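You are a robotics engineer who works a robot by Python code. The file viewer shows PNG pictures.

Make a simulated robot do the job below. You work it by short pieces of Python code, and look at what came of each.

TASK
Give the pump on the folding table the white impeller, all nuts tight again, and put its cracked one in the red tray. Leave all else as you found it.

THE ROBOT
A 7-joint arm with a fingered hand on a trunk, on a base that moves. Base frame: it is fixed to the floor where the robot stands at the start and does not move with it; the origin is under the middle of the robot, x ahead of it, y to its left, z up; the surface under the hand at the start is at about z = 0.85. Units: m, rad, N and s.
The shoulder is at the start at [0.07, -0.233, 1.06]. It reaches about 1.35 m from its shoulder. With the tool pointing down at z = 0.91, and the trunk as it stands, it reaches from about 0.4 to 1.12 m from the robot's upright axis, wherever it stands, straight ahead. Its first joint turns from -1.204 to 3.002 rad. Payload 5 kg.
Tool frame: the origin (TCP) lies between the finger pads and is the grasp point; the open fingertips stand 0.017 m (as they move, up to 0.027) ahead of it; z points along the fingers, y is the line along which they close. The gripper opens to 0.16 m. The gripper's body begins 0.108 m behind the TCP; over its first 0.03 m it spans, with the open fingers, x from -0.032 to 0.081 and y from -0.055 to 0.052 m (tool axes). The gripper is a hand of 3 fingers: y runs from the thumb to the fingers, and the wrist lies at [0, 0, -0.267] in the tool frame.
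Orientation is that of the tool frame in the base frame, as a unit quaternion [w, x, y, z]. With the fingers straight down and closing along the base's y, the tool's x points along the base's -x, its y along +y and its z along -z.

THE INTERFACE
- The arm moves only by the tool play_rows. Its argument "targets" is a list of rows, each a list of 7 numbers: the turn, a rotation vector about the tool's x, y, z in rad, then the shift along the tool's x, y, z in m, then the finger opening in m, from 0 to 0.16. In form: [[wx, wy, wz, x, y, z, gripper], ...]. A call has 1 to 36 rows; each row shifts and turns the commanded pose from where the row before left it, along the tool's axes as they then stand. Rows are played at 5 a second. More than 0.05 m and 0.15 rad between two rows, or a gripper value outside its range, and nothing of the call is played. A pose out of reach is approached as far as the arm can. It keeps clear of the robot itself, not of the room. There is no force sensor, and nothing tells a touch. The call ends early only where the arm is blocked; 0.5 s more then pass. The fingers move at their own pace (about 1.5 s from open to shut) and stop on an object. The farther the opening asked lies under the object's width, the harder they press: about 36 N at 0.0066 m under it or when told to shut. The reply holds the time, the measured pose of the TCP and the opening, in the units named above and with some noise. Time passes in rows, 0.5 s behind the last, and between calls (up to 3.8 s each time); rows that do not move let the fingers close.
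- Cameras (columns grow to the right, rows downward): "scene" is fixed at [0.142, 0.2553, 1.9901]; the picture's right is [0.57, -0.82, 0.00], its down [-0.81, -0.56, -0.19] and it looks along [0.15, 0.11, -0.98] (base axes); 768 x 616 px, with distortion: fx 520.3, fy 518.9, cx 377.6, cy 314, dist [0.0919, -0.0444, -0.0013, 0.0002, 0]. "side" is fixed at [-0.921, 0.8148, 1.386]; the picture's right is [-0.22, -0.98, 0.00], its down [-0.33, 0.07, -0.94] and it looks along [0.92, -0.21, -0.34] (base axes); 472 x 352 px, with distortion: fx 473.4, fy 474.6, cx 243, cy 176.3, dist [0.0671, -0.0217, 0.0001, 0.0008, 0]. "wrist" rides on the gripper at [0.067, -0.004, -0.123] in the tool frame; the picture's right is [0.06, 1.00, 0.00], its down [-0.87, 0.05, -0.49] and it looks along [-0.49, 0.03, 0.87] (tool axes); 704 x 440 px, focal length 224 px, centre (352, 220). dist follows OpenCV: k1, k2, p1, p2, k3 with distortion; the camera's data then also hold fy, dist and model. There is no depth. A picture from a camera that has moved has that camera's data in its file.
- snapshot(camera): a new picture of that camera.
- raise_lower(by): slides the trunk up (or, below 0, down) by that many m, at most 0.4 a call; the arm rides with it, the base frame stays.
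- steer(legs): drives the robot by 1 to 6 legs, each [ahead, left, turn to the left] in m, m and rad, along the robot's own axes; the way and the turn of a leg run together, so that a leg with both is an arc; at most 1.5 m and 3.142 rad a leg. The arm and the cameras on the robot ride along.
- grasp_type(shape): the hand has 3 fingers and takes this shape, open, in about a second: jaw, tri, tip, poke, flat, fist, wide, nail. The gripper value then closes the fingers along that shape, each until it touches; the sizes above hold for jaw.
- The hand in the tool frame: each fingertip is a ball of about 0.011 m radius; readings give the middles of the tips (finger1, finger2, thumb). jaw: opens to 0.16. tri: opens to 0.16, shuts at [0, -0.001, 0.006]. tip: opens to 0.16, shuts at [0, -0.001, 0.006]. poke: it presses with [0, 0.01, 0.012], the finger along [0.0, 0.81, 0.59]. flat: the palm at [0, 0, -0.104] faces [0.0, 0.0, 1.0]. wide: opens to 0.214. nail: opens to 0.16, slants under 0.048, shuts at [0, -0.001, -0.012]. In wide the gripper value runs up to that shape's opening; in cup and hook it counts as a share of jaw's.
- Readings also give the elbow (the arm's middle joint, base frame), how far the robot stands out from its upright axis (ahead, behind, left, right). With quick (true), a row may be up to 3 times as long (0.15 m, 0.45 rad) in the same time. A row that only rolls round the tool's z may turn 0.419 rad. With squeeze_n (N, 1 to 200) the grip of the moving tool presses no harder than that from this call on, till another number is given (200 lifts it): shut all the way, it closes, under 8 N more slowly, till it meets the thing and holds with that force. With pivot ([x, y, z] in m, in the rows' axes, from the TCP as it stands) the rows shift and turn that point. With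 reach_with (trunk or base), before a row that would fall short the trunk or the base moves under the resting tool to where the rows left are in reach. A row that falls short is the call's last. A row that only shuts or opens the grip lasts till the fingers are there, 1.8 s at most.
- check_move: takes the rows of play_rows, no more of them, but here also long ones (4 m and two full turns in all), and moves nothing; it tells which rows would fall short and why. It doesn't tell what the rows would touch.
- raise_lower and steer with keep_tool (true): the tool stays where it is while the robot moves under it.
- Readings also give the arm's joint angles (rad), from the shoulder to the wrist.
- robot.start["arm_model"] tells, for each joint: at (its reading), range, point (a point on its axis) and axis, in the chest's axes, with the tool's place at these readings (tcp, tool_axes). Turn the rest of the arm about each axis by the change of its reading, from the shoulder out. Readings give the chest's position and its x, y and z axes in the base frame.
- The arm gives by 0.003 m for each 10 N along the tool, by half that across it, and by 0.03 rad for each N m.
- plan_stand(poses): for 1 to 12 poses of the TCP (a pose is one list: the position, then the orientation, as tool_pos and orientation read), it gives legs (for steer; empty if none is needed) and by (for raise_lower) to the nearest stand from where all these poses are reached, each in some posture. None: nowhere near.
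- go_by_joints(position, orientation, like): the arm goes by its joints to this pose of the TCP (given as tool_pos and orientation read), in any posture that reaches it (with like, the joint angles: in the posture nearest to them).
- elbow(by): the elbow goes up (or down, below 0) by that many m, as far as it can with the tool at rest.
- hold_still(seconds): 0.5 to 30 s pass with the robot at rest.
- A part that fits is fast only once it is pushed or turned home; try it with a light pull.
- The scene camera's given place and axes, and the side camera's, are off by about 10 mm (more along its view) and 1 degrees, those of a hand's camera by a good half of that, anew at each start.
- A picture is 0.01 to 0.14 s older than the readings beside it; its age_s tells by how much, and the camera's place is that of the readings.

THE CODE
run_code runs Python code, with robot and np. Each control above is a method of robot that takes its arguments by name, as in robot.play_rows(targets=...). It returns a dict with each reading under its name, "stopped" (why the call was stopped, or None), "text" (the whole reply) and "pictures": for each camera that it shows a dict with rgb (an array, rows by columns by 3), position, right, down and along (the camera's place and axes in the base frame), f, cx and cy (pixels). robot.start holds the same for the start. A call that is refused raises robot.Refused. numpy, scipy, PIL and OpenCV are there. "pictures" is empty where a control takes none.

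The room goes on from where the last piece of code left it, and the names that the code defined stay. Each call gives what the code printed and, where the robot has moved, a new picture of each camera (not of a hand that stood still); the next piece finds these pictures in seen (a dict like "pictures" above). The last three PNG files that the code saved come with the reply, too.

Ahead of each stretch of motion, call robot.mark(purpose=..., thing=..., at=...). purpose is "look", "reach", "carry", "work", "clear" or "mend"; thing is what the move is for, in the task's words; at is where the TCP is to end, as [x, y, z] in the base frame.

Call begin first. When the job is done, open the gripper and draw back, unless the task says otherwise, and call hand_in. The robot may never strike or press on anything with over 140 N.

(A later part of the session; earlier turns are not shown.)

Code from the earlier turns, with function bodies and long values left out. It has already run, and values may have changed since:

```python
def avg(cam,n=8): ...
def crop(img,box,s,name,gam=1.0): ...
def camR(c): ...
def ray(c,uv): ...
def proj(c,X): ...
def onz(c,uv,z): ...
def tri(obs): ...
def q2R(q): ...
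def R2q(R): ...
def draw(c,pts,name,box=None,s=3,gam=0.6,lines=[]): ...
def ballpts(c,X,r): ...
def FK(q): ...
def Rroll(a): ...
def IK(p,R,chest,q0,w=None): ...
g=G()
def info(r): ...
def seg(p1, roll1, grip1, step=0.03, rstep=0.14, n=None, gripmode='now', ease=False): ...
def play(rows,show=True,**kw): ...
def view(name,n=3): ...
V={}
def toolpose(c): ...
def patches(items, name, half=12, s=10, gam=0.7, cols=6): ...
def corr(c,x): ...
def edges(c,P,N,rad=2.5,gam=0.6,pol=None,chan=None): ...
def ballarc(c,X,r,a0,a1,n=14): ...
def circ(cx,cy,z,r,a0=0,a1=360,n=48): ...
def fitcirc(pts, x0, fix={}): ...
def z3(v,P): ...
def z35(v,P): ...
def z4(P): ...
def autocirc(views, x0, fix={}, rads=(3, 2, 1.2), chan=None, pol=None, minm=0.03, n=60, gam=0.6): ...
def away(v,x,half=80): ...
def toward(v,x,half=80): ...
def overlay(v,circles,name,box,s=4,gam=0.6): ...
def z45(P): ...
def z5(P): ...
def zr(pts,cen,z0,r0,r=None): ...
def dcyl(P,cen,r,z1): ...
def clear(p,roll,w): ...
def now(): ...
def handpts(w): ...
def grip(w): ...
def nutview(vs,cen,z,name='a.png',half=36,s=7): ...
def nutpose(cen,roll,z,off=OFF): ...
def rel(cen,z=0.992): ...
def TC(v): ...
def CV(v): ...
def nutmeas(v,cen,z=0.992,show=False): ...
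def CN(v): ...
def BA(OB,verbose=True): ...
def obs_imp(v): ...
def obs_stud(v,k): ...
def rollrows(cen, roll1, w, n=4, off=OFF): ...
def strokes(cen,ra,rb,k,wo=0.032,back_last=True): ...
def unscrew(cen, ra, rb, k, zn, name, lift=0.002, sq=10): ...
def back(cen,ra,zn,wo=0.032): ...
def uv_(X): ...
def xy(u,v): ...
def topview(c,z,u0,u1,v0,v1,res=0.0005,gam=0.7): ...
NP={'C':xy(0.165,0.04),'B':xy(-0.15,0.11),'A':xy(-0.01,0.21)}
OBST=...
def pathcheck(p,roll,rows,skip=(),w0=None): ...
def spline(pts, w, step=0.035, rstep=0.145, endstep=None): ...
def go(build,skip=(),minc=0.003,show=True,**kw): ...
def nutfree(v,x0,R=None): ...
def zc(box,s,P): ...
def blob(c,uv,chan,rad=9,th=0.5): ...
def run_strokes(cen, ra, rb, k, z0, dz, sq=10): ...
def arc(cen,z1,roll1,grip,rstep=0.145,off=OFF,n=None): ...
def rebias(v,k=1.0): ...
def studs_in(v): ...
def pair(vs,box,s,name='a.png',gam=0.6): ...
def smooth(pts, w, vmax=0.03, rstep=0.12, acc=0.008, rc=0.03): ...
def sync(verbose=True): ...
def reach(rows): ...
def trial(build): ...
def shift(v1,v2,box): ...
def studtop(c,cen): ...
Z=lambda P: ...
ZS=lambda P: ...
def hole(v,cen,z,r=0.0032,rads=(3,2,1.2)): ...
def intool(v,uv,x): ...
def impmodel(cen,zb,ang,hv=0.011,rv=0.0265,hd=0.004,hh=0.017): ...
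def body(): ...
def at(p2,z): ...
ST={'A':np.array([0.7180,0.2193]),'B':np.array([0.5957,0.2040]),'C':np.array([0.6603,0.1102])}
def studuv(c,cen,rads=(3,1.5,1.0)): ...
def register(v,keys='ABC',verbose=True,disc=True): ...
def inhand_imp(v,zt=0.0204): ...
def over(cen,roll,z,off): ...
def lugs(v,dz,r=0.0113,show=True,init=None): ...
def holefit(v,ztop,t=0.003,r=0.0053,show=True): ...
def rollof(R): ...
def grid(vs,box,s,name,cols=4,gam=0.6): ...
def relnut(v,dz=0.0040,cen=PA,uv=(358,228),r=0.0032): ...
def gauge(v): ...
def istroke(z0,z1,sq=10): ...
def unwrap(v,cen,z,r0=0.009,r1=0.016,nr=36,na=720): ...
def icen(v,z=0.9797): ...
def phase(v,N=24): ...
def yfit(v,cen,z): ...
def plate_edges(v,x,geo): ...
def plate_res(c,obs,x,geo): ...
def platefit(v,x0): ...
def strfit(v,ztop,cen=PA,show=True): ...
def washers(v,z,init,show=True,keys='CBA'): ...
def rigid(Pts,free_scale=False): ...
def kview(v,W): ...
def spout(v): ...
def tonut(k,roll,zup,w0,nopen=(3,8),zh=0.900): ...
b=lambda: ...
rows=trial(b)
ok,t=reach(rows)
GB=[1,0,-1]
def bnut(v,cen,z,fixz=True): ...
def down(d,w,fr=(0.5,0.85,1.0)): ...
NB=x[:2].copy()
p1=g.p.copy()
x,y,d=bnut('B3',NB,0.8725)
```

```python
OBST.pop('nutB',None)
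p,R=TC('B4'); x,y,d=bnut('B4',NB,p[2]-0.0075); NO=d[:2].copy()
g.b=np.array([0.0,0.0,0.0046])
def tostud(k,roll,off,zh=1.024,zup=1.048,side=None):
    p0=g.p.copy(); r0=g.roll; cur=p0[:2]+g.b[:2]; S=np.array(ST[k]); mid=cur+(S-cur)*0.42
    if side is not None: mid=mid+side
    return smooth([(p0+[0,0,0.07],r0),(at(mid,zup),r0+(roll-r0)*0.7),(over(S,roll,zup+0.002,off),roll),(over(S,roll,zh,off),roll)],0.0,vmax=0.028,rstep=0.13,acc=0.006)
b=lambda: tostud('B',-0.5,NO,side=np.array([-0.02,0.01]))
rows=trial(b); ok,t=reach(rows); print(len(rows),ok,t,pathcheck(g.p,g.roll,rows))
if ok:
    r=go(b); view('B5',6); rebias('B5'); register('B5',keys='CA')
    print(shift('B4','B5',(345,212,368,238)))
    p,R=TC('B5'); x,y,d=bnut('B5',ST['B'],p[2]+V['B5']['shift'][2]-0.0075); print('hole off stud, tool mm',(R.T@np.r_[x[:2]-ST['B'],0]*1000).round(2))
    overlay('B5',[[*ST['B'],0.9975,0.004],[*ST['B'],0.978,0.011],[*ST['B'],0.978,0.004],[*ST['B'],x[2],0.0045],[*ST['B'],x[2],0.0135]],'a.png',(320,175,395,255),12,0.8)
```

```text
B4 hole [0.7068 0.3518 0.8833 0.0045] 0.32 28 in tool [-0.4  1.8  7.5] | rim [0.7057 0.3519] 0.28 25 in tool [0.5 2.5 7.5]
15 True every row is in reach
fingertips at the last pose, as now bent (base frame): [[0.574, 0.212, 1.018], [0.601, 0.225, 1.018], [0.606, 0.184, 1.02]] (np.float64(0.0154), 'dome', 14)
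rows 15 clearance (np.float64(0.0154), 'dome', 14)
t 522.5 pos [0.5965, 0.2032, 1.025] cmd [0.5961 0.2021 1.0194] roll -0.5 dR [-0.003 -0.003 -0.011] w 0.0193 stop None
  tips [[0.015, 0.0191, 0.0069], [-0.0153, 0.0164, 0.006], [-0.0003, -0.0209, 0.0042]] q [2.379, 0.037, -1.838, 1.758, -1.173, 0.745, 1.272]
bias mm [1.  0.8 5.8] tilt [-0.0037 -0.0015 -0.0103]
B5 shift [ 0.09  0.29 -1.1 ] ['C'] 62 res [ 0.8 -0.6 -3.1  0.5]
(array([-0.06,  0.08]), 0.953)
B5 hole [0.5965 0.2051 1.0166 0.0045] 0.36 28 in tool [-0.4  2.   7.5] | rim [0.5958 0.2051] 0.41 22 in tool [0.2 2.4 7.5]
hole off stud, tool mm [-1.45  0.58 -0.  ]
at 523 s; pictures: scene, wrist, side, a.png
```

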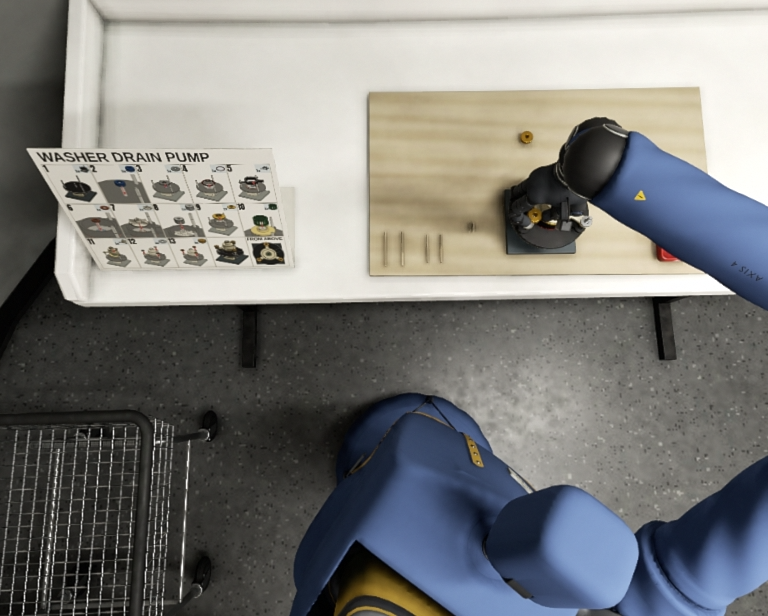

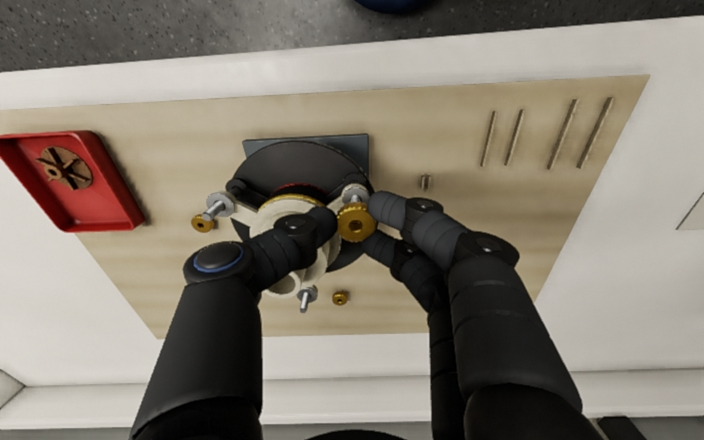

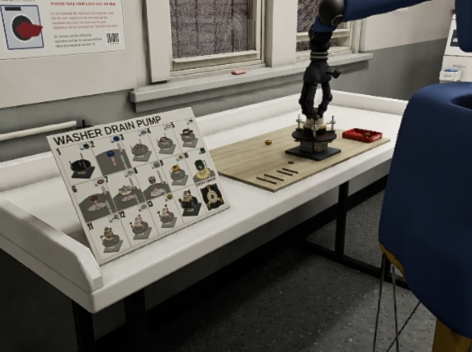

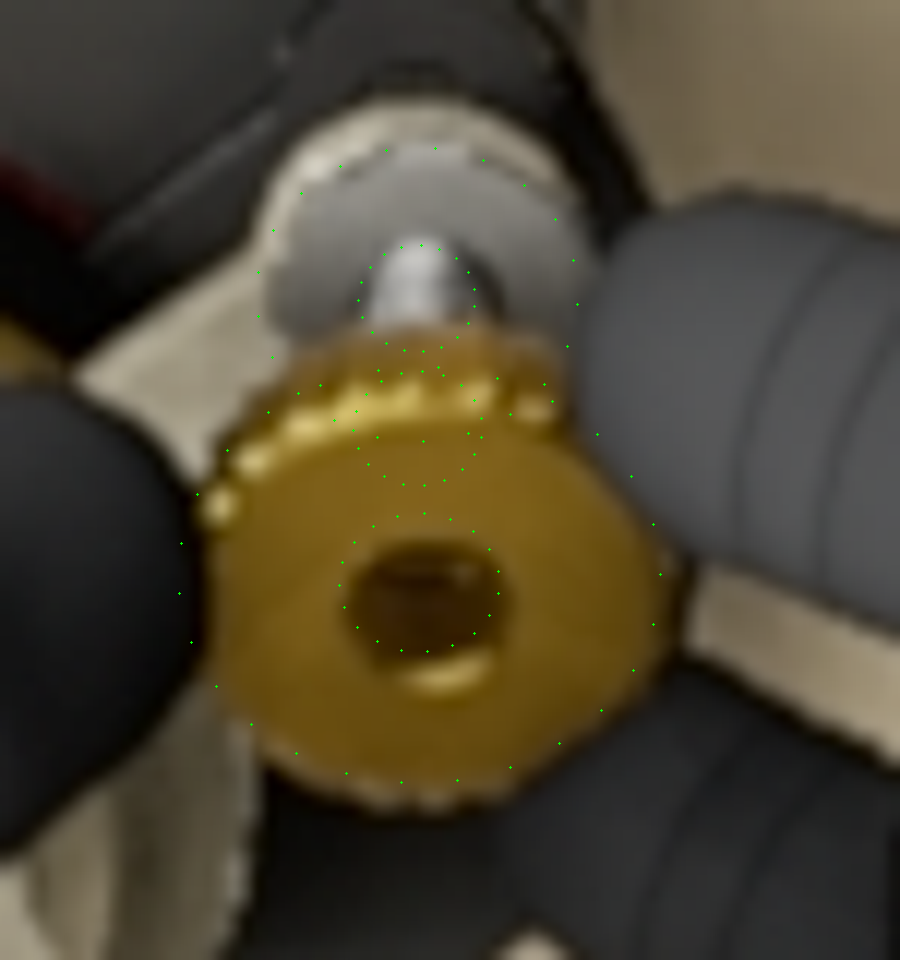

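```python
def nutdepth(v,z0=0.0075,uv=(356,225),show=True,R0=None):
    # nut top in the tool frame from its outline (far arc + both sides) and near highlight-free silhouette
    c=CV(v); p,R=TC(v); p=p+V[v].get('shift',0)
    X=onz(c,uv,p[2]-z0); h,e,n=autocirc([(c,0,360)],[*X,0.0045],fix={2:X[2]},pol=1,n=28,minm=0.02)
    uvh=proj(c,h[:3])[0]; a=np.degrees(np.arctan2(h[1]-c['position'][1],h[0]-c['position'][0]))
    out=[]
    for nm,a0,a1,dz in (('far',a-25,a+35,0),('near',a+150,a+215,-0.007)):
        y,e2,n2=autocirc([(c,a0,a1)],[h[0],h[1],h[2]+dz,0.0135],fix={0:h[0],1:h[1],2:h[2]+dz},chan=GB,pol=-1,n=120,rads=(2,1.5,1.2)); out.append(y[3])
    if show: print(v,'TCP z',p[2].round(4),'uv',uvh.round(2),'r hole',(h[3]*1000).round(2),'r far,near',np.round(np.array(out)*1000,2),'mean',np.round(np.mean(out)*1000,2))
    return uvh,np.mean(out)
for v in ['B0','B1','B2','B3','b7']:
    z0=TC(v)[0][2]-0.8725; print(round(z0*1000,1),end=' '); nutdepth(v,z0,uv=proj(CV(v),[0.707,0.3525,0.8725])[0])
for v in ['b6','B4','B5']: nutdepth(v,0.0075,uv=(356,226))
```

```text
24.2 B0 TCP z 0.8967 uv [355.43 211.49] r hole 4.48 r far,near [12.54 13.33] mean 12.94
8.5 B1 TCP z 0.881 uv [358.49 223.64] r hole 4.56 r far,near [12.58 13.68] mean 13.13
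7.5 B2 TCP z 0.88 uv [355.87 224.48] r hole 4.64 r far,near [12.18 13.87] mean 13.02
8.0 B3 TCP z 0.8805 uv [356.13 224.77] r hole 4.69 r far,near [12.2  13.95] mean 13.08
10.7 b7 TCP z 0.8832 uv [355.92 225.  ] r hole 4.62 r far,near [12.53 13.63] mean 13.08
b6 TCP z 0.8834 uv [356.63 227.38] r hole 4.8 r far,near [12.53 13.82] mean 13.18
B4 TCP z 0.8908 uv [355.35 225.56] r hole 4.52 r far,near [12.21 13.82] mean 13.02
B5 TCP z 1.0241 uv [355.64 225.54] r hole 4.5 r far,near [12.34 13.67] mean 13.0
at 523 s; pictures: none, as the robot has not moved
```

```python
r=play(down([0.0019,-0.00025,0.0052],0.0,(0.6,1.0)))
view('B6',6); register('B6',keys='CA')
def onstud(v,k,dz,ov=True):
    p,R=TC(v); p=p+V[v].get('shift',0); c=CV(v)
    x,e,n=autocirc([(c,0,360)],[*onz(c,(356,225.5),p[2]-dz),0.0045],fix={2:p[2]-dz},pol=1,n=28,minm=0.02)
    S=np.array(ST[k]); print(v,'TCP',p.round(4),'hole uv',proj(c,x[:3])[0].round(2),'off stud, tool mm',(R.T@np.r_[x[:2]-S,0]*1000)[:2].round(2))
    if ov: overlay(v,[[*S,0.9975,0.004],[*S,0.978,0.011],[*S,0.978,0.004],[*S,x[2],0.0045],[*S,x[2],0.0133]],'a.png',(320,175,395,255),12,0.8)
    return x
onstud('B6','B',0.008)
```

```text
t 523.5 pos [0.5957, 0.2015, 1.0192] cmd [0.5945 0.2009 1.0142] roll -0.5 dR [-0.003 -0.003 -0.011] w 0.0191 stop None
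  tips [[0.015, 0.0191, 0.0069], [-0.0153, 0.0164, 0.006], [0.0003, -0.0209, 0.0054]] q [2.379, 0.037, -1.843, 1.77, -1.159, 0.74, 1.285]
B6 shift [ 0.32  0.8  -0.87] ['C'] 54 res [ 1.  -0.4 -2.3  0.6]
B6 TCP [0.5953 0.2021 1.019 ] hole uv [355.53 225.77] off stud, tool mm [0.18 0.51]
at 524 s; pictures: scene, wrist, side, a.png
```

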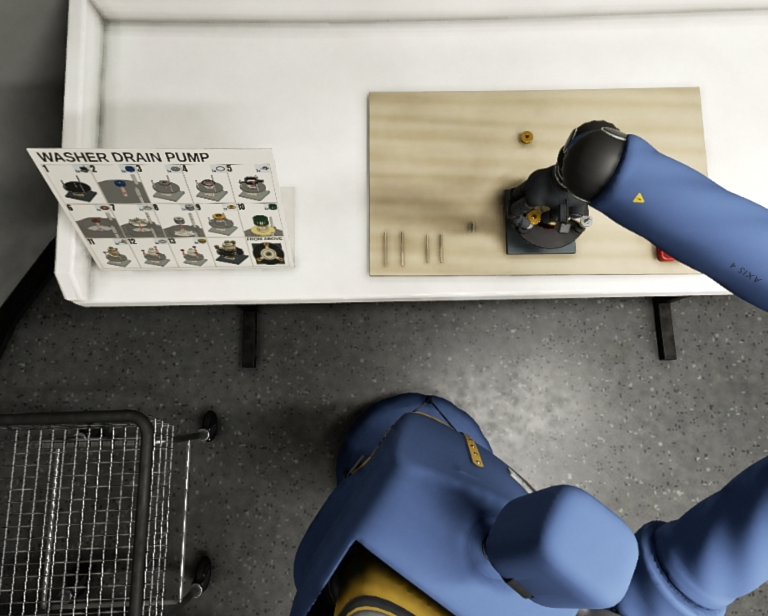

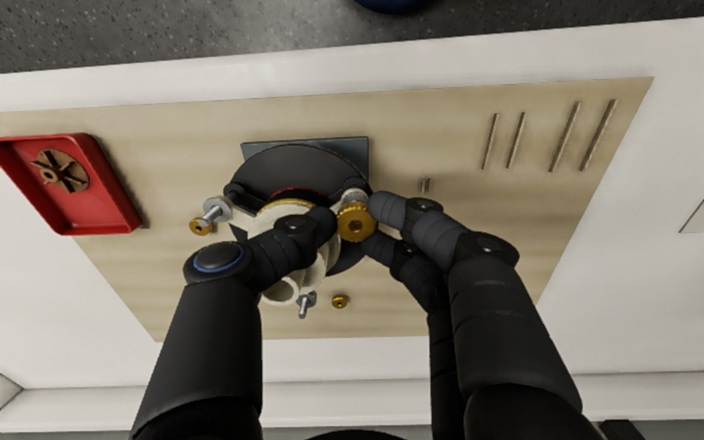

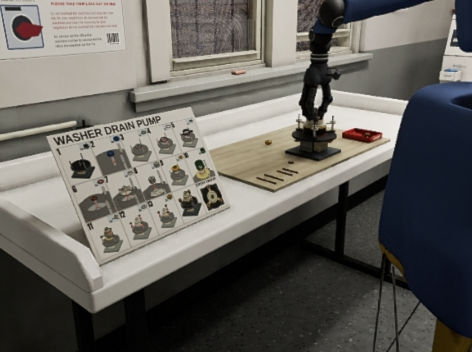

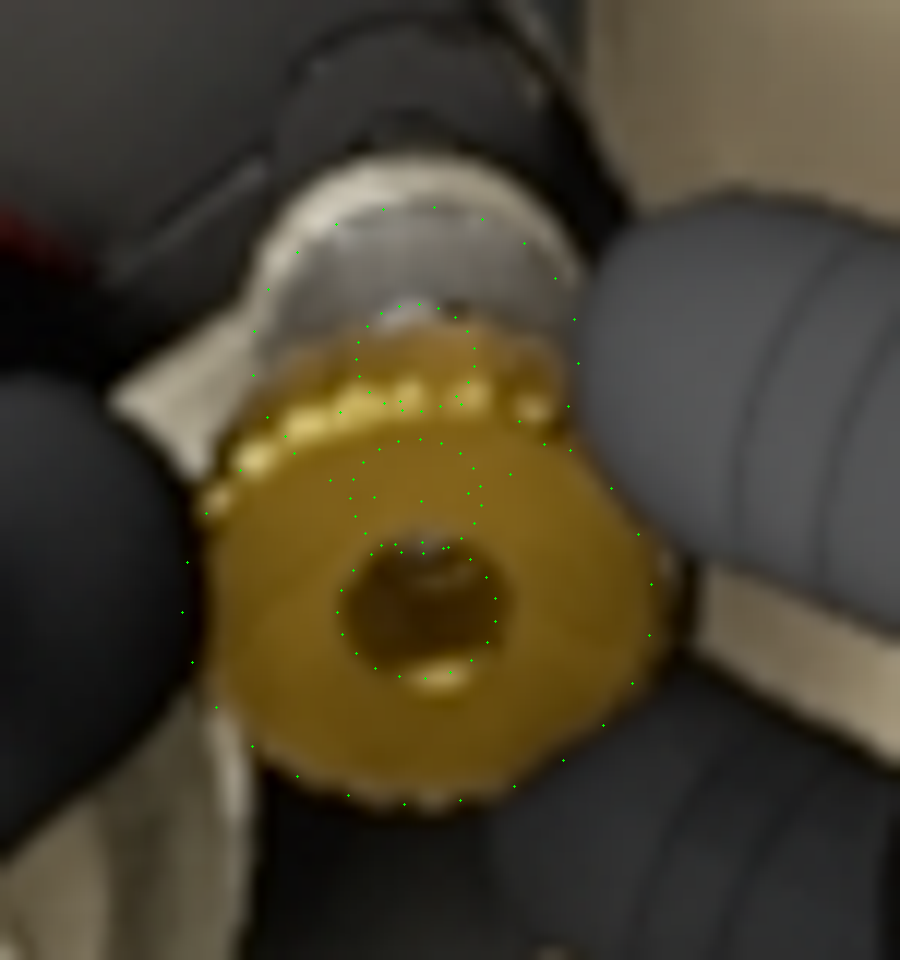

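```python
r=play(down([0,-0.0004,0.001],0.0,(1.0,))+down([0,0,0.008],0.0,(0.3,0.65,1.0)))
view('B7',4); register('B7',keys='CA'); onstud('B7','B',0.008)
print(shift('B6','B7',(340,205,370,218)))
```

```text
t 524.8 pos [0.5926, 0.2023, 1.015] cmd [0.5947 0.2006 1.0052] roll -0.5 dR [-0.001 -0.004 -0.011] w 0.0202 stop None
  tips [[0.0145, 0.018, 0.0049], [-0.0156, 0.016, 0.0052], [0.0005, -0.0218, 0.0036]] q [2.372, 0.038, -1.843, 1.775, -1.157, 0.73, 1.292]
B7 shift [1.13 0.15 0.44] [] 53 res [-0.5 -0.1]
B7 TCP [0.5945 0.2016 1.0156] hole uv [354.48 226.69] off stud, tool mm [ 0.31 -0.23]
(array([-0.84,  0.27]), 0.888)
at 525 s; pictures: scene, wrist, side, a.png
```

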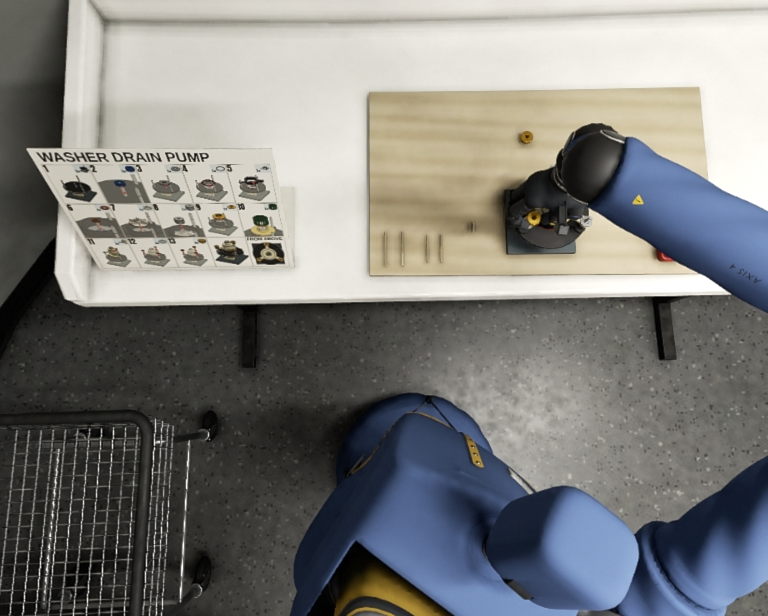

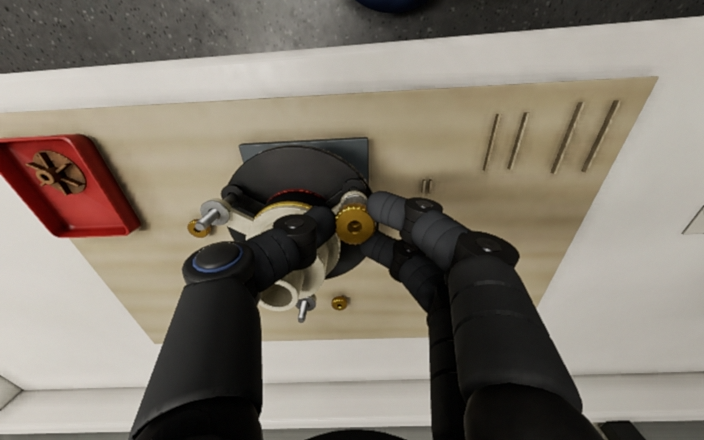

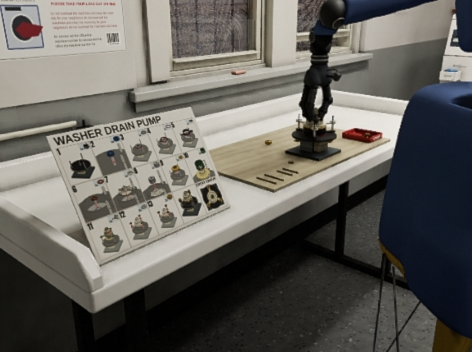

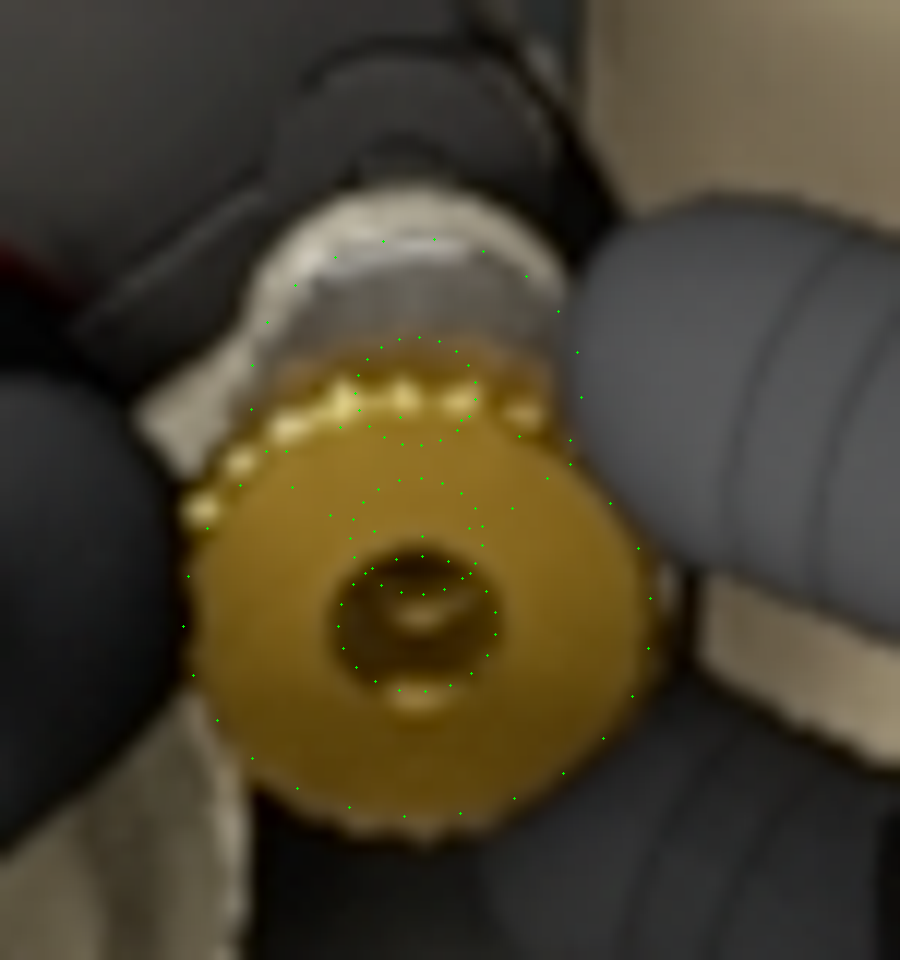

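```python
robot.mark(purpose='mend',thing='brass nut',at=[float(ST['B'][0]),float(ST['B'][1]),0.999])
r=play(down([-0.0008,0.0002,-0.0056],0.0,(0.7,1.0)))
view('B8',8); register('B8',keys='CA'); onstud('B8','B',0.007)
grid(['B3','B6','B7','B8'],(330,198,382,252),9,'b.png',cols=4,gam=0.7)
nutdepth('B8',0.007)
```

```text
t 525.6 pos [0.5962, 0.202, 1.0162] cmd [0.5953 0.2011 1.0108] roll -0.5 dR [-0.003 -0.003 -0.011] w 0.0194 stop None
  tips [[0.0145, 0.018, 0.0049], [-0.0143, 0.0176, 0.0063], [0.0005, -0.0218, 0.0036]] q [2.372, 0.035, -1.843, 1.768, -1.161, 0.733, 1.285]
B8 shift [ 0.04  1.21 -0.59] ['C'] 57 res [ 0.5 -0.8 -3.5 -0.1]
B8 TCP [0.5959 0.203  1.0151] hole uv [355.1  226.01] off stud, tool mm [-0.39  0.62]
B8 TCP z 1.0151 uv [355.1  226.02] r hole 4.72 r far,near [12.97 13.77] mean 13.37
at 526 s; pictures: scene, wrist, side, a.png, b.png
```

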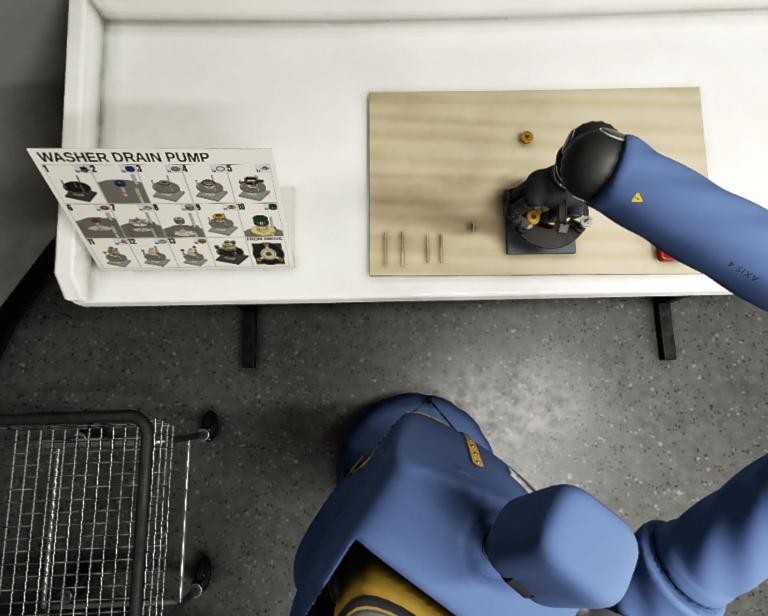

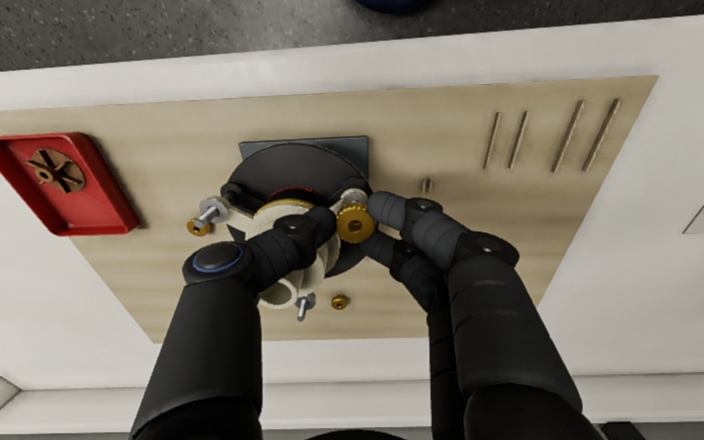

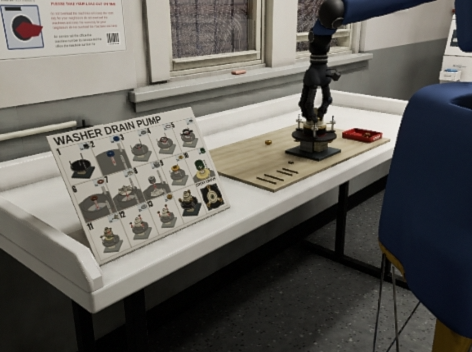

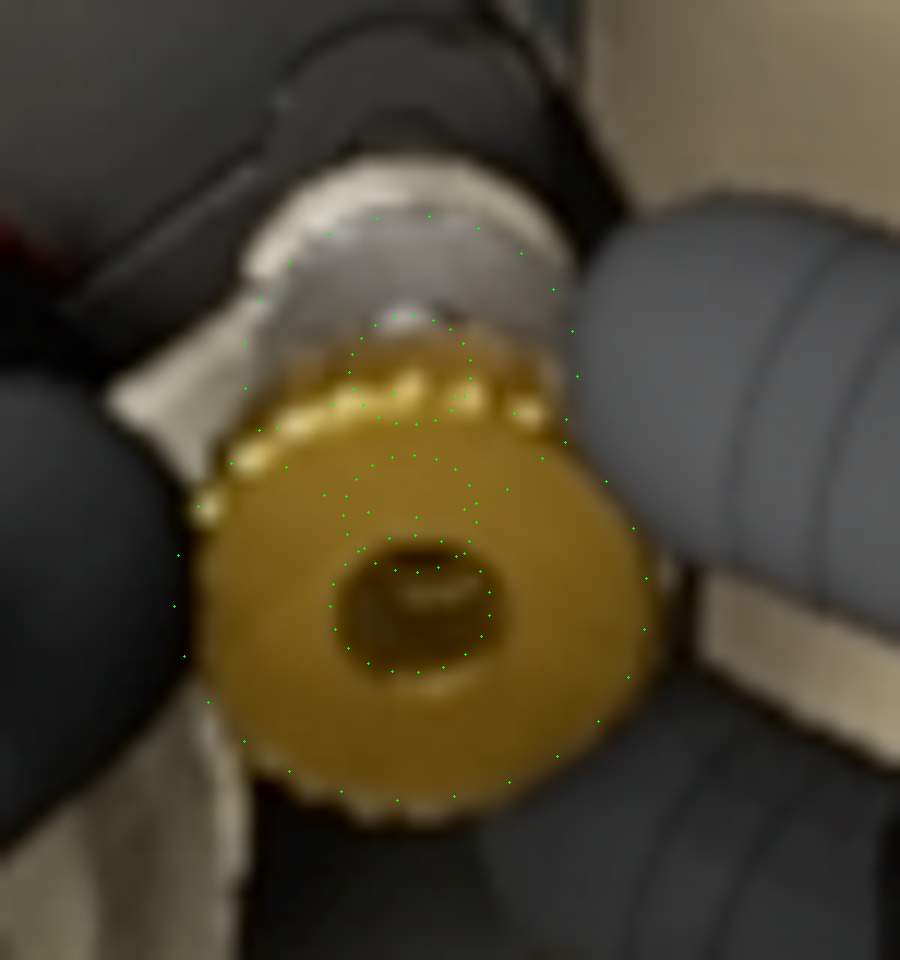

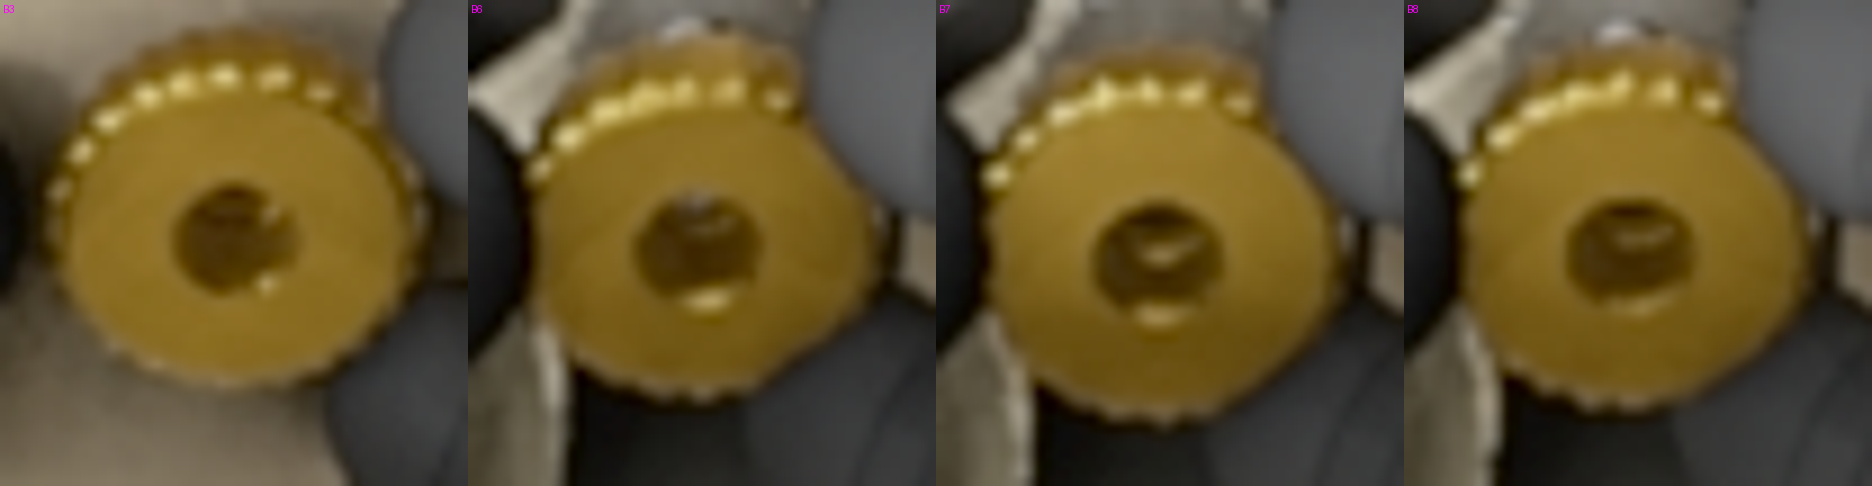

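```python
r=play(down([0,0,0.0045],0.0,(0.25,0.5,0.75,1.0)))
view('B9',5); register('B9',keys='CA'); onstud('B9','B',0.006)
p1=g.p.copy(); sync(); g.p=p1
```

```text
t 526.6 pos [0.5957, 0.2016, 1.0113] cmd [0.5953 0.2011 1.0063] roll -0.5 dR [-0.003 -0.005 -0.011] w 0.0196 stop None
  tips [[0.0145, 0.018, 0.0049], [-0.0143, 0.0176, 0.0063], [0.0005, -0.0218, 0.0036]] q [2.367, 0.038, -1.843, 1.775, -1.157, 0.724, 1.29]
B9 shift [ 0.09  0.37 -0.43] ['C'] 54 res [ 0.4 -0.7 -2.3 -0. ]
B9 TCP [0.5959 0.2021 1.0111] hole uv [355.03 226.06] off stud, tool mm [ 0.57 -0.17]
sync [0.5957 0.2014 1.0109] was [0.5953 0.2011 1.0063]
at 527 s; pictures: scene, wrist, side, a.png
```

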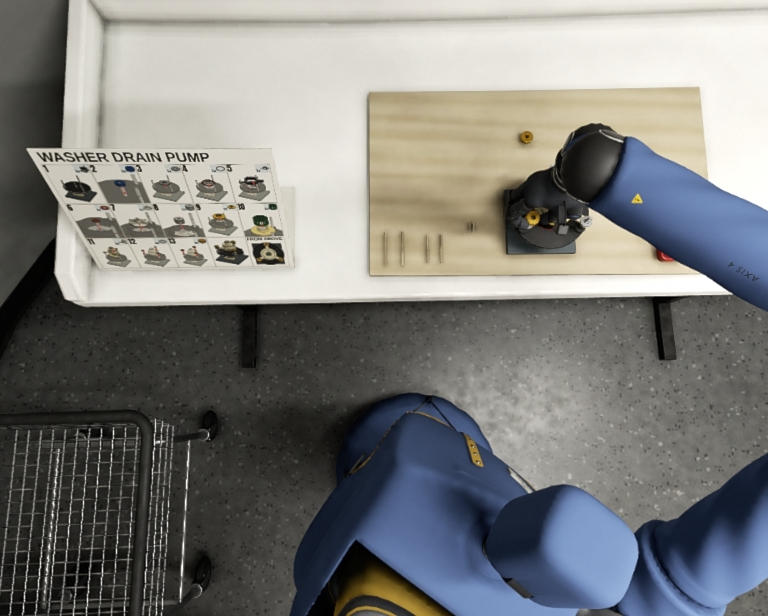

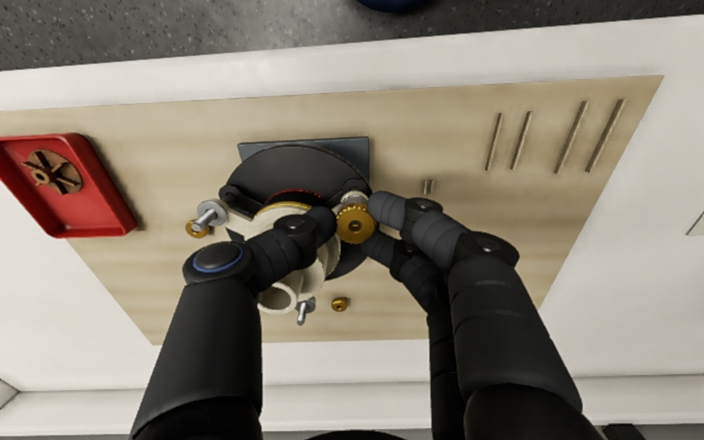

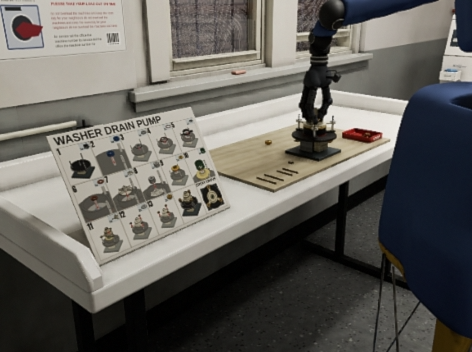

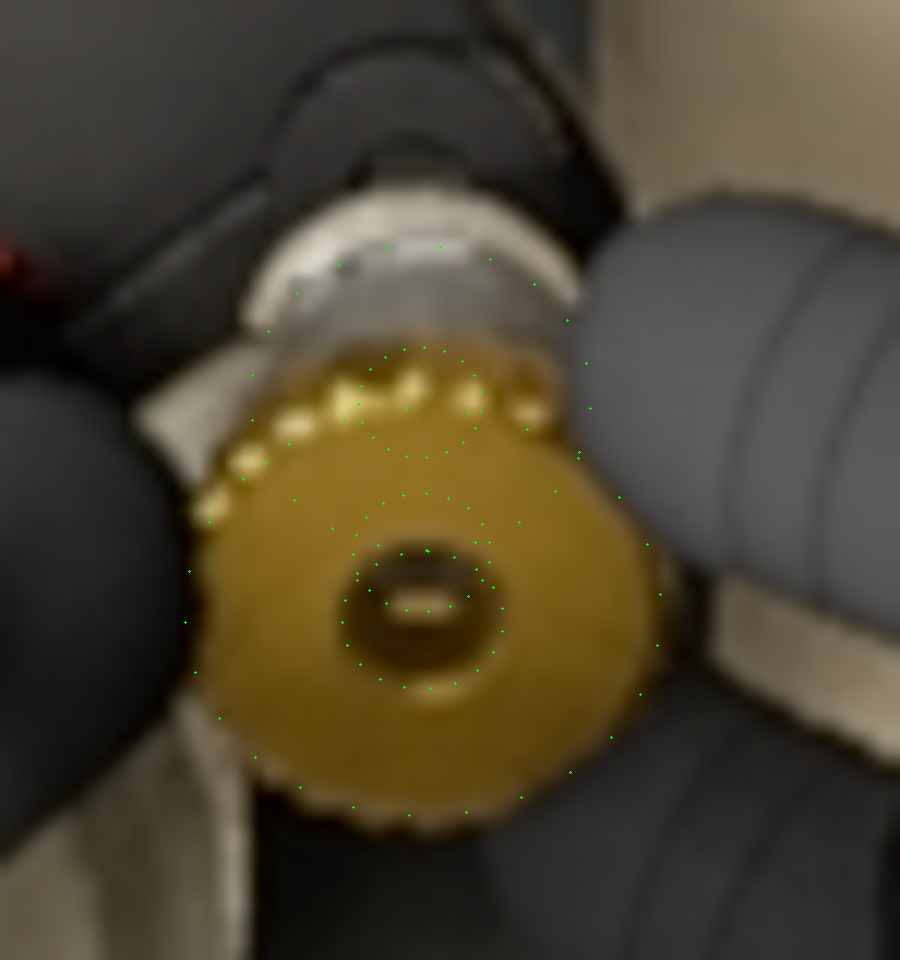

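```python
robot.mark(purpose='work',thing='brass nut',at=[float(ST['B'][0]),float(ST['B'][1]),0.9935])
r=play(down([0,0,0.0128],0.0,(0.3,0.6,0.85,1.0)))
view('B10',4); register('B10',keys='CA'); nutmeas('B10',ST['B'],0.9935)
p1=g.p.copy(); sync(); g.p=p1
grid(['b2','B10','b5'],(320,185,395,260),8,'b.png',cols=3,gam=0.7)
```

```text
t 527.7 pos [0.5971, 0.2029, 1.0002] cmd [0.5953 0.2011 0.9935] roll -0.5 dR [-0.001 -0.002 -0.011] w 0.0191 stop None
  tips [[0.0145, 0.018, 0.0049], [-0.0143, 0.0176, 0.0063], [0.0006, -0.0209, 0.0039]] q [2.351, 0.037, -1.845, 1.784, -1.152, 0.705, 1.299]
B10 shift [-0.21 -0.17 -0.02] ['C'] 52 res [-0.1 -2.4 -3.  -1.7]
B10 stud [0.5956 0.2042] 0.21 in tool [0.  2.  5.8] hole z 0.9922 0.43 rim z 0.993 0.45 tcp [0.5966 0.2024 0.9993]
sync [0.5956 0.2015 0.999 ] was [0.5953 0.2011 0.9935]
at 528 s; pictures: scene, wrist, side, b.png
```

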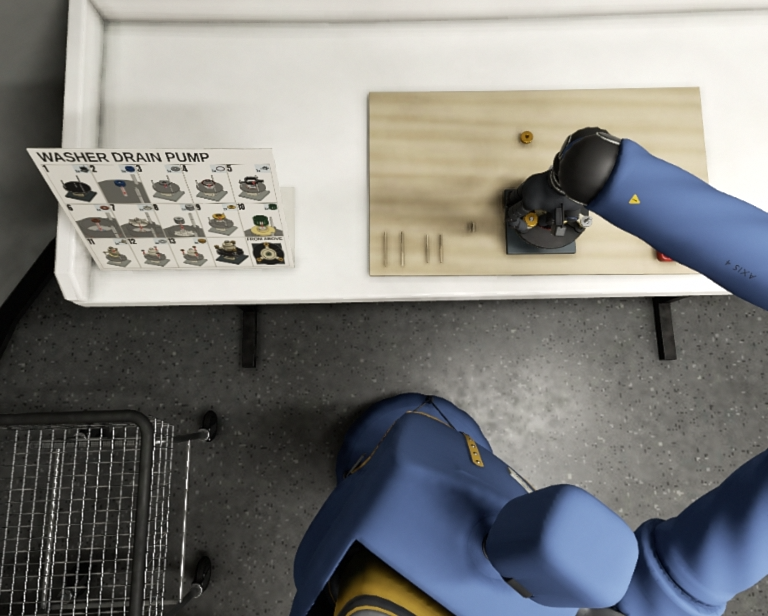

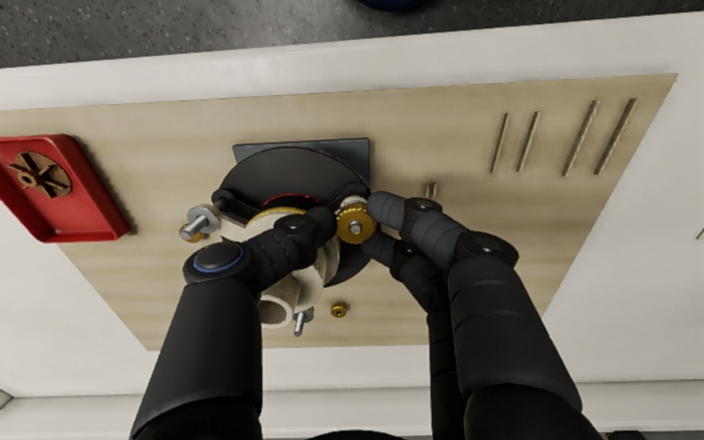

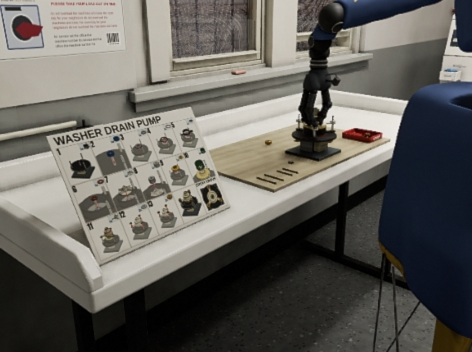

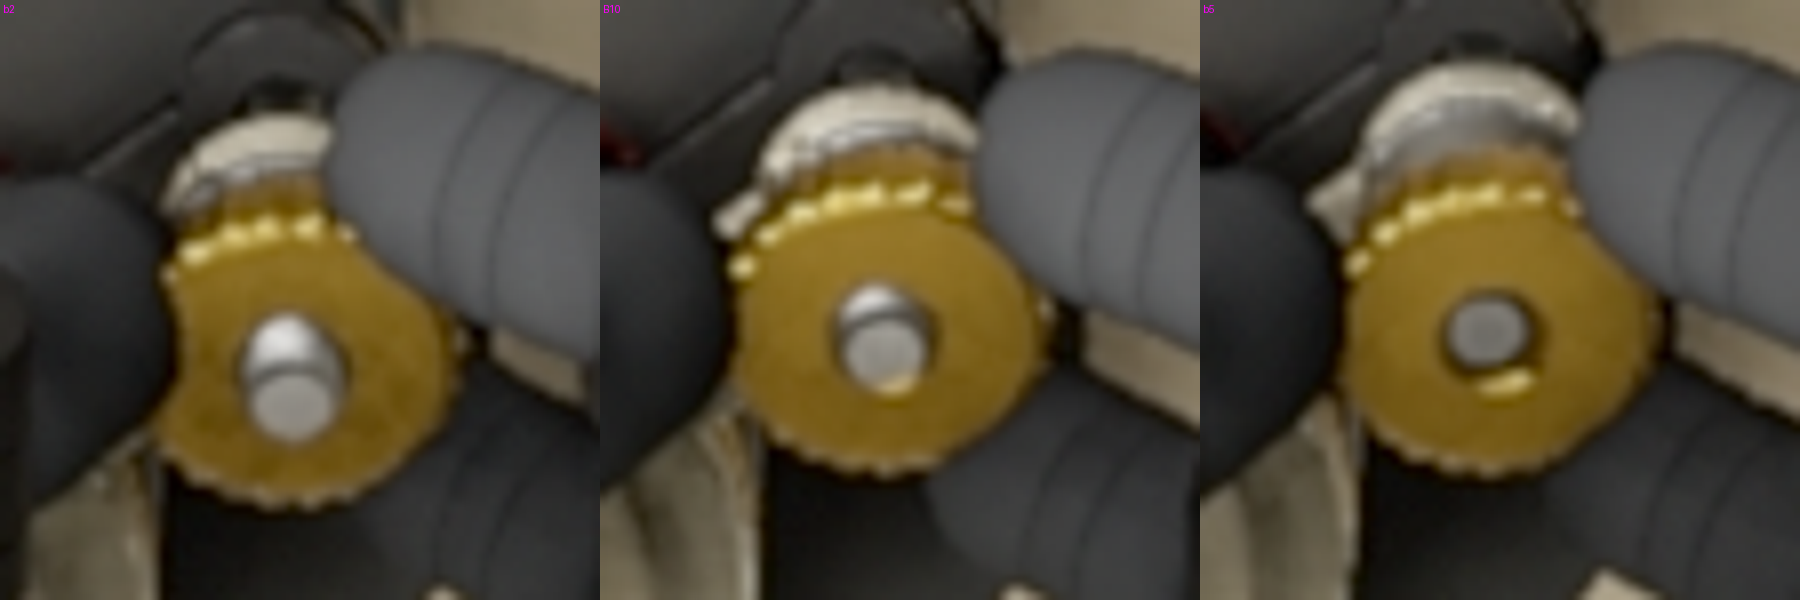

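```python
SB=np.array(ST['B']); g.b=np.array([0.0007,0.0008,0.0054])
rows=trial(lambda: arc(SB,0.998,0.78,0.0,rstep=0.2)); print(pathcheck(g.p,g.roll,rows,skip=('B','lugB')))
rows=arc(SB,0.9980,0.78,0.0,rstep=0.2)+back(SB,-0.5,0.9965)
r=play(rows,quick=True,squeeze_n=10)
view('B11',3); nutmeas('B11',SB,0.993)
r=run_strokes(SB,-0.5,0.78,3,0.9965,-0.0002,sq=10); info(r)
view('B12',4); nutmeas('B12',SB,0.9925)
grid(['b2','B11','B12'],(320,185,395,260),8,'b.png',cols=3,gam=0.7)
```

```text
(np.float64(0.0053), 'dome', 6)
t 531.6 pos [0.5949, 0.2017, 0.9959] cmd [0.5958 0.2013 0.9911] roll -0.5 dR [ 0.001  0.002 -0.003] w 0.0328 stop None
  tips [[0.0145, 0.0271, 0.0064], [-0.0155, 0.0267, 0.0058], [-0.0004, -0.0263, 0.0046]] q [2.438, 0.014, -1.958, 1.805, -0.979, 0.756, 1.356]
B11 stud [0.5951 0.2045] 0.12 in tool [-1.1  2.2  2.7] hole z 0.9923 0.36 rim z 0.9966 0.25 tcp [0.5952 0.202  0.9957]
t 541.5 pos [0.5945, 0.2022, 0.9961] cmd [0.5958 0.2013 0.9905] roll -0.5 dR [-0.002  0.001 -0.005] w 0.0324 stop None
  tips [[0.015, 0.0262, 0.0051], [-0.0155, 0.0267, 0.0058], [-0.0001, -0.0273, 0.0055]] q [2.433, 0.014, -1.95, 1.803, -0.995, 0.754, 1.349]
B12 stud [0.5947 0.2032] 0.05 in tool [-1.   1.3  3.4] hole z 0.992 0.31 rim z 0.9959 0.42 tcp [0.5945 0.2016 0.9959]
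at 541 s; pictures: scene, wrist, side, b.png
```

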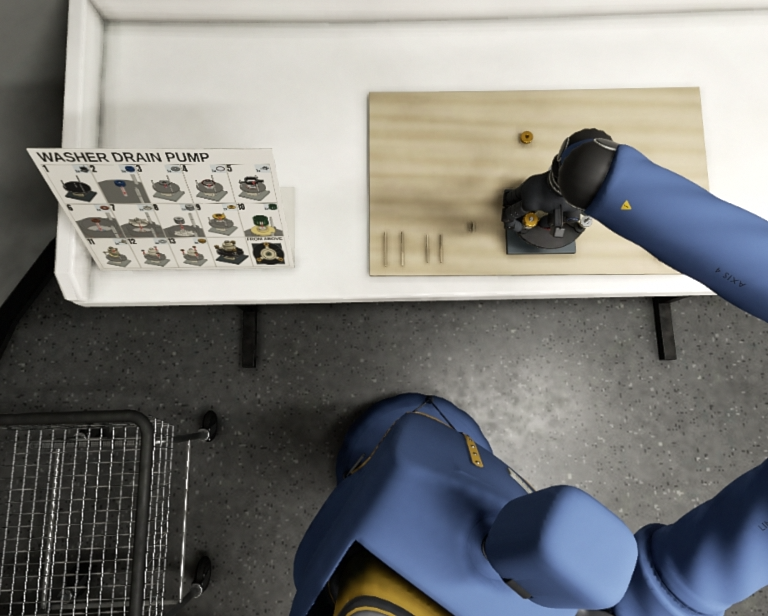

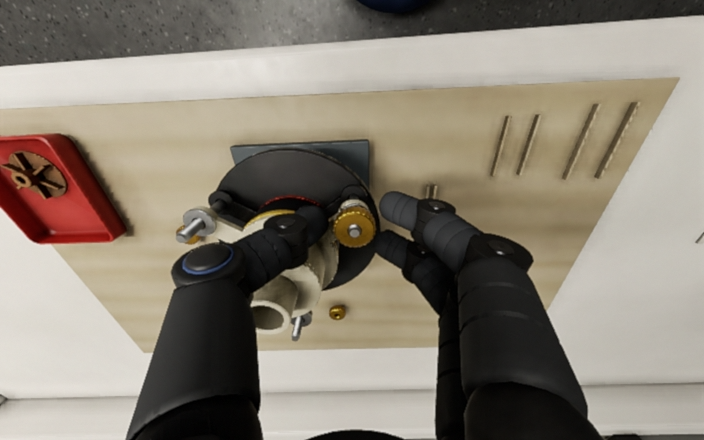

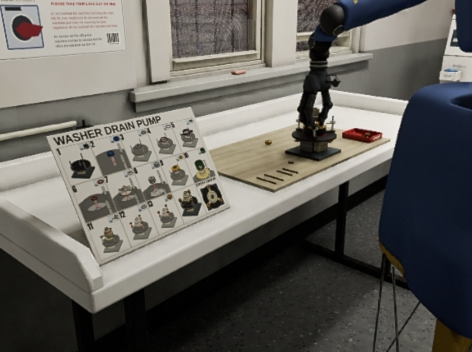

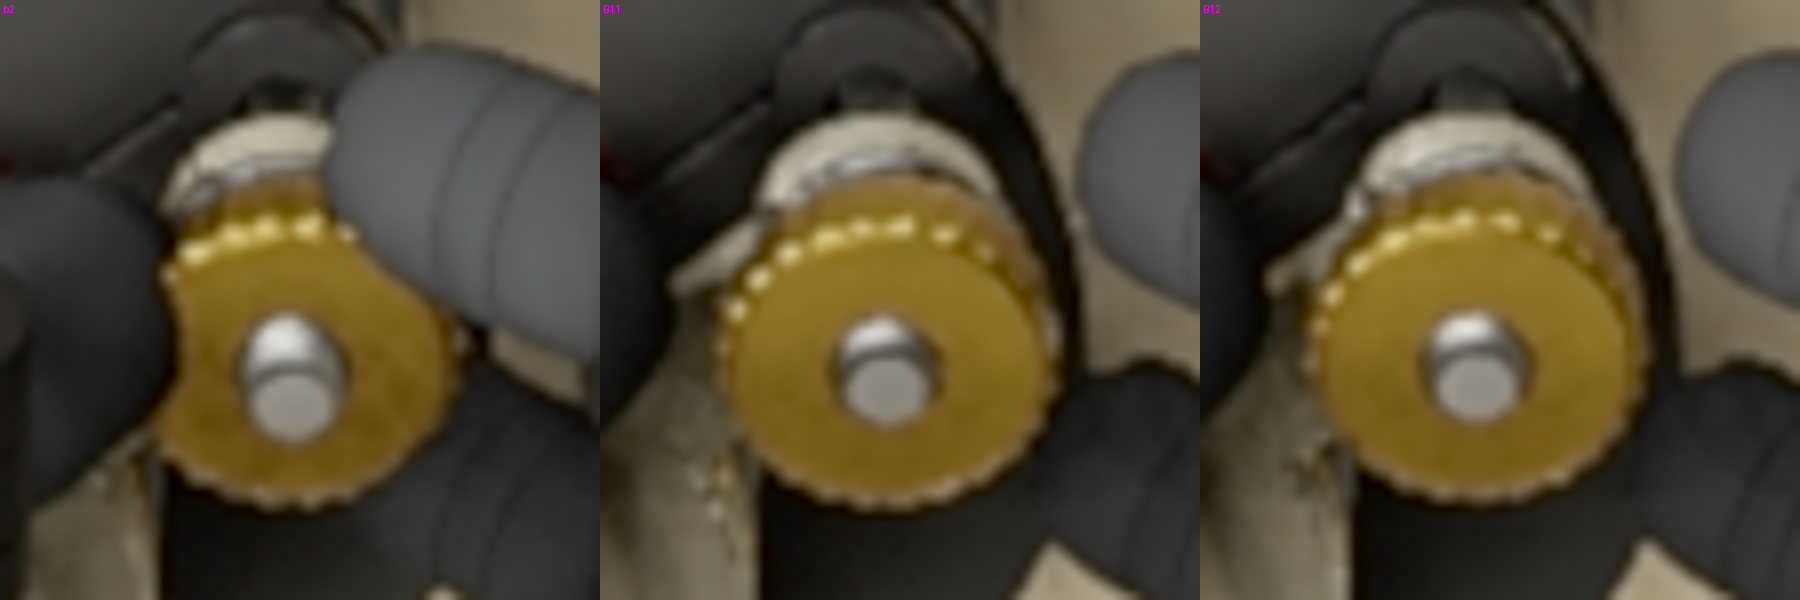

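```python
def protr(v,cen,show=True):
    # length of the bare stud above the nut, along the line of sight's plane, in mm of height
    c=CV(v); a=np.degrees(np.arctan2(cen[1]-c['position'][1],cen[0]-c['position'][0]))
    st_,e1,n1=autocirc([(c,a-80,a+80)],[*cen,0.9975,0.0035],fix={2:0.9975,3:0.0035},chan=GB,pol=1,rads=(4,2,1.2),n=60)
    ho,e2,n2=autocirc([(c,a+150,a+210)],[*st_[:2],0.991,0.0040],fix={0:st_[0],1:st_[1],3:0.0040},chan=GB,pol=1,rads=(3,2,1.2),n=90)
    p,R=TC(v); d=R.T@(np.r_[st_[:2],0.9905]-p-V[v].get('shift',0))
    if show: print(v,'roll',round(rollof(R),2),'stud out mm',round((0.9975-ho[2])*1000,2),e1,e2,'stud in tool',(d*1000).round(1))
    return (0.9975-ho[2])*1000,d
for v in ['b1','b2','b3','B11','B12']: protr(v,SB)
g.b=np.array([0.0,0.0006,0.0054])
r=run_strokes(SB,-0.5,0.78,9,0.9959,-0.0002,sq=10); info(r)
view('B13',4); protr('B13',SB)
grid(['b2','B12','B13'],(320,185,395,260),8,'b.png',cols=3,gam=0.7)
```

```text
b1 roll 0.78 stud out mm 4.53 0.13 0.18 stud in tool [-0.4  2.5  4.6]
b2 roll -0.5 stud out mm 8.21 0.13 0.2 stud in tool [-1.5  2.6  3.3]
b3 roll 0.78 stud out mm 3.74 0.09 0.13 stud in tool [1.1 2.5 5.2]
B11 roll -0.5 stud out mm 5.18 0.1 0.21 stud in tool [-1.1  2.2  5.2]
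B12 roll -0.5 stud out mm 5.52 0.06 0.14 stud in tool [-0.9  1.3  5.4]
t 573.2 pos [0.5955, 0.2027, 0.9957] cmd [0.5965 0.2015 0.9887] roll -0.5 dR [ 0.    -0.002  0.001] w 0.0322 stop None
  tips [[0.0156, 0.027, 0.006], [-0.015, 0.0274, 0.0065], [-0.0001, -0.0273, 0.0055]] q [2.424, 0.019, -1.941, 1.805, -1.005, 0.744, 1.342]
B13 roll -0.5 stud out mm 7.61 0.1 0.26 stud in tool [-0.6  1.7  5. ]
at 573 s; pictures: scene, wrist, side, b.png
```

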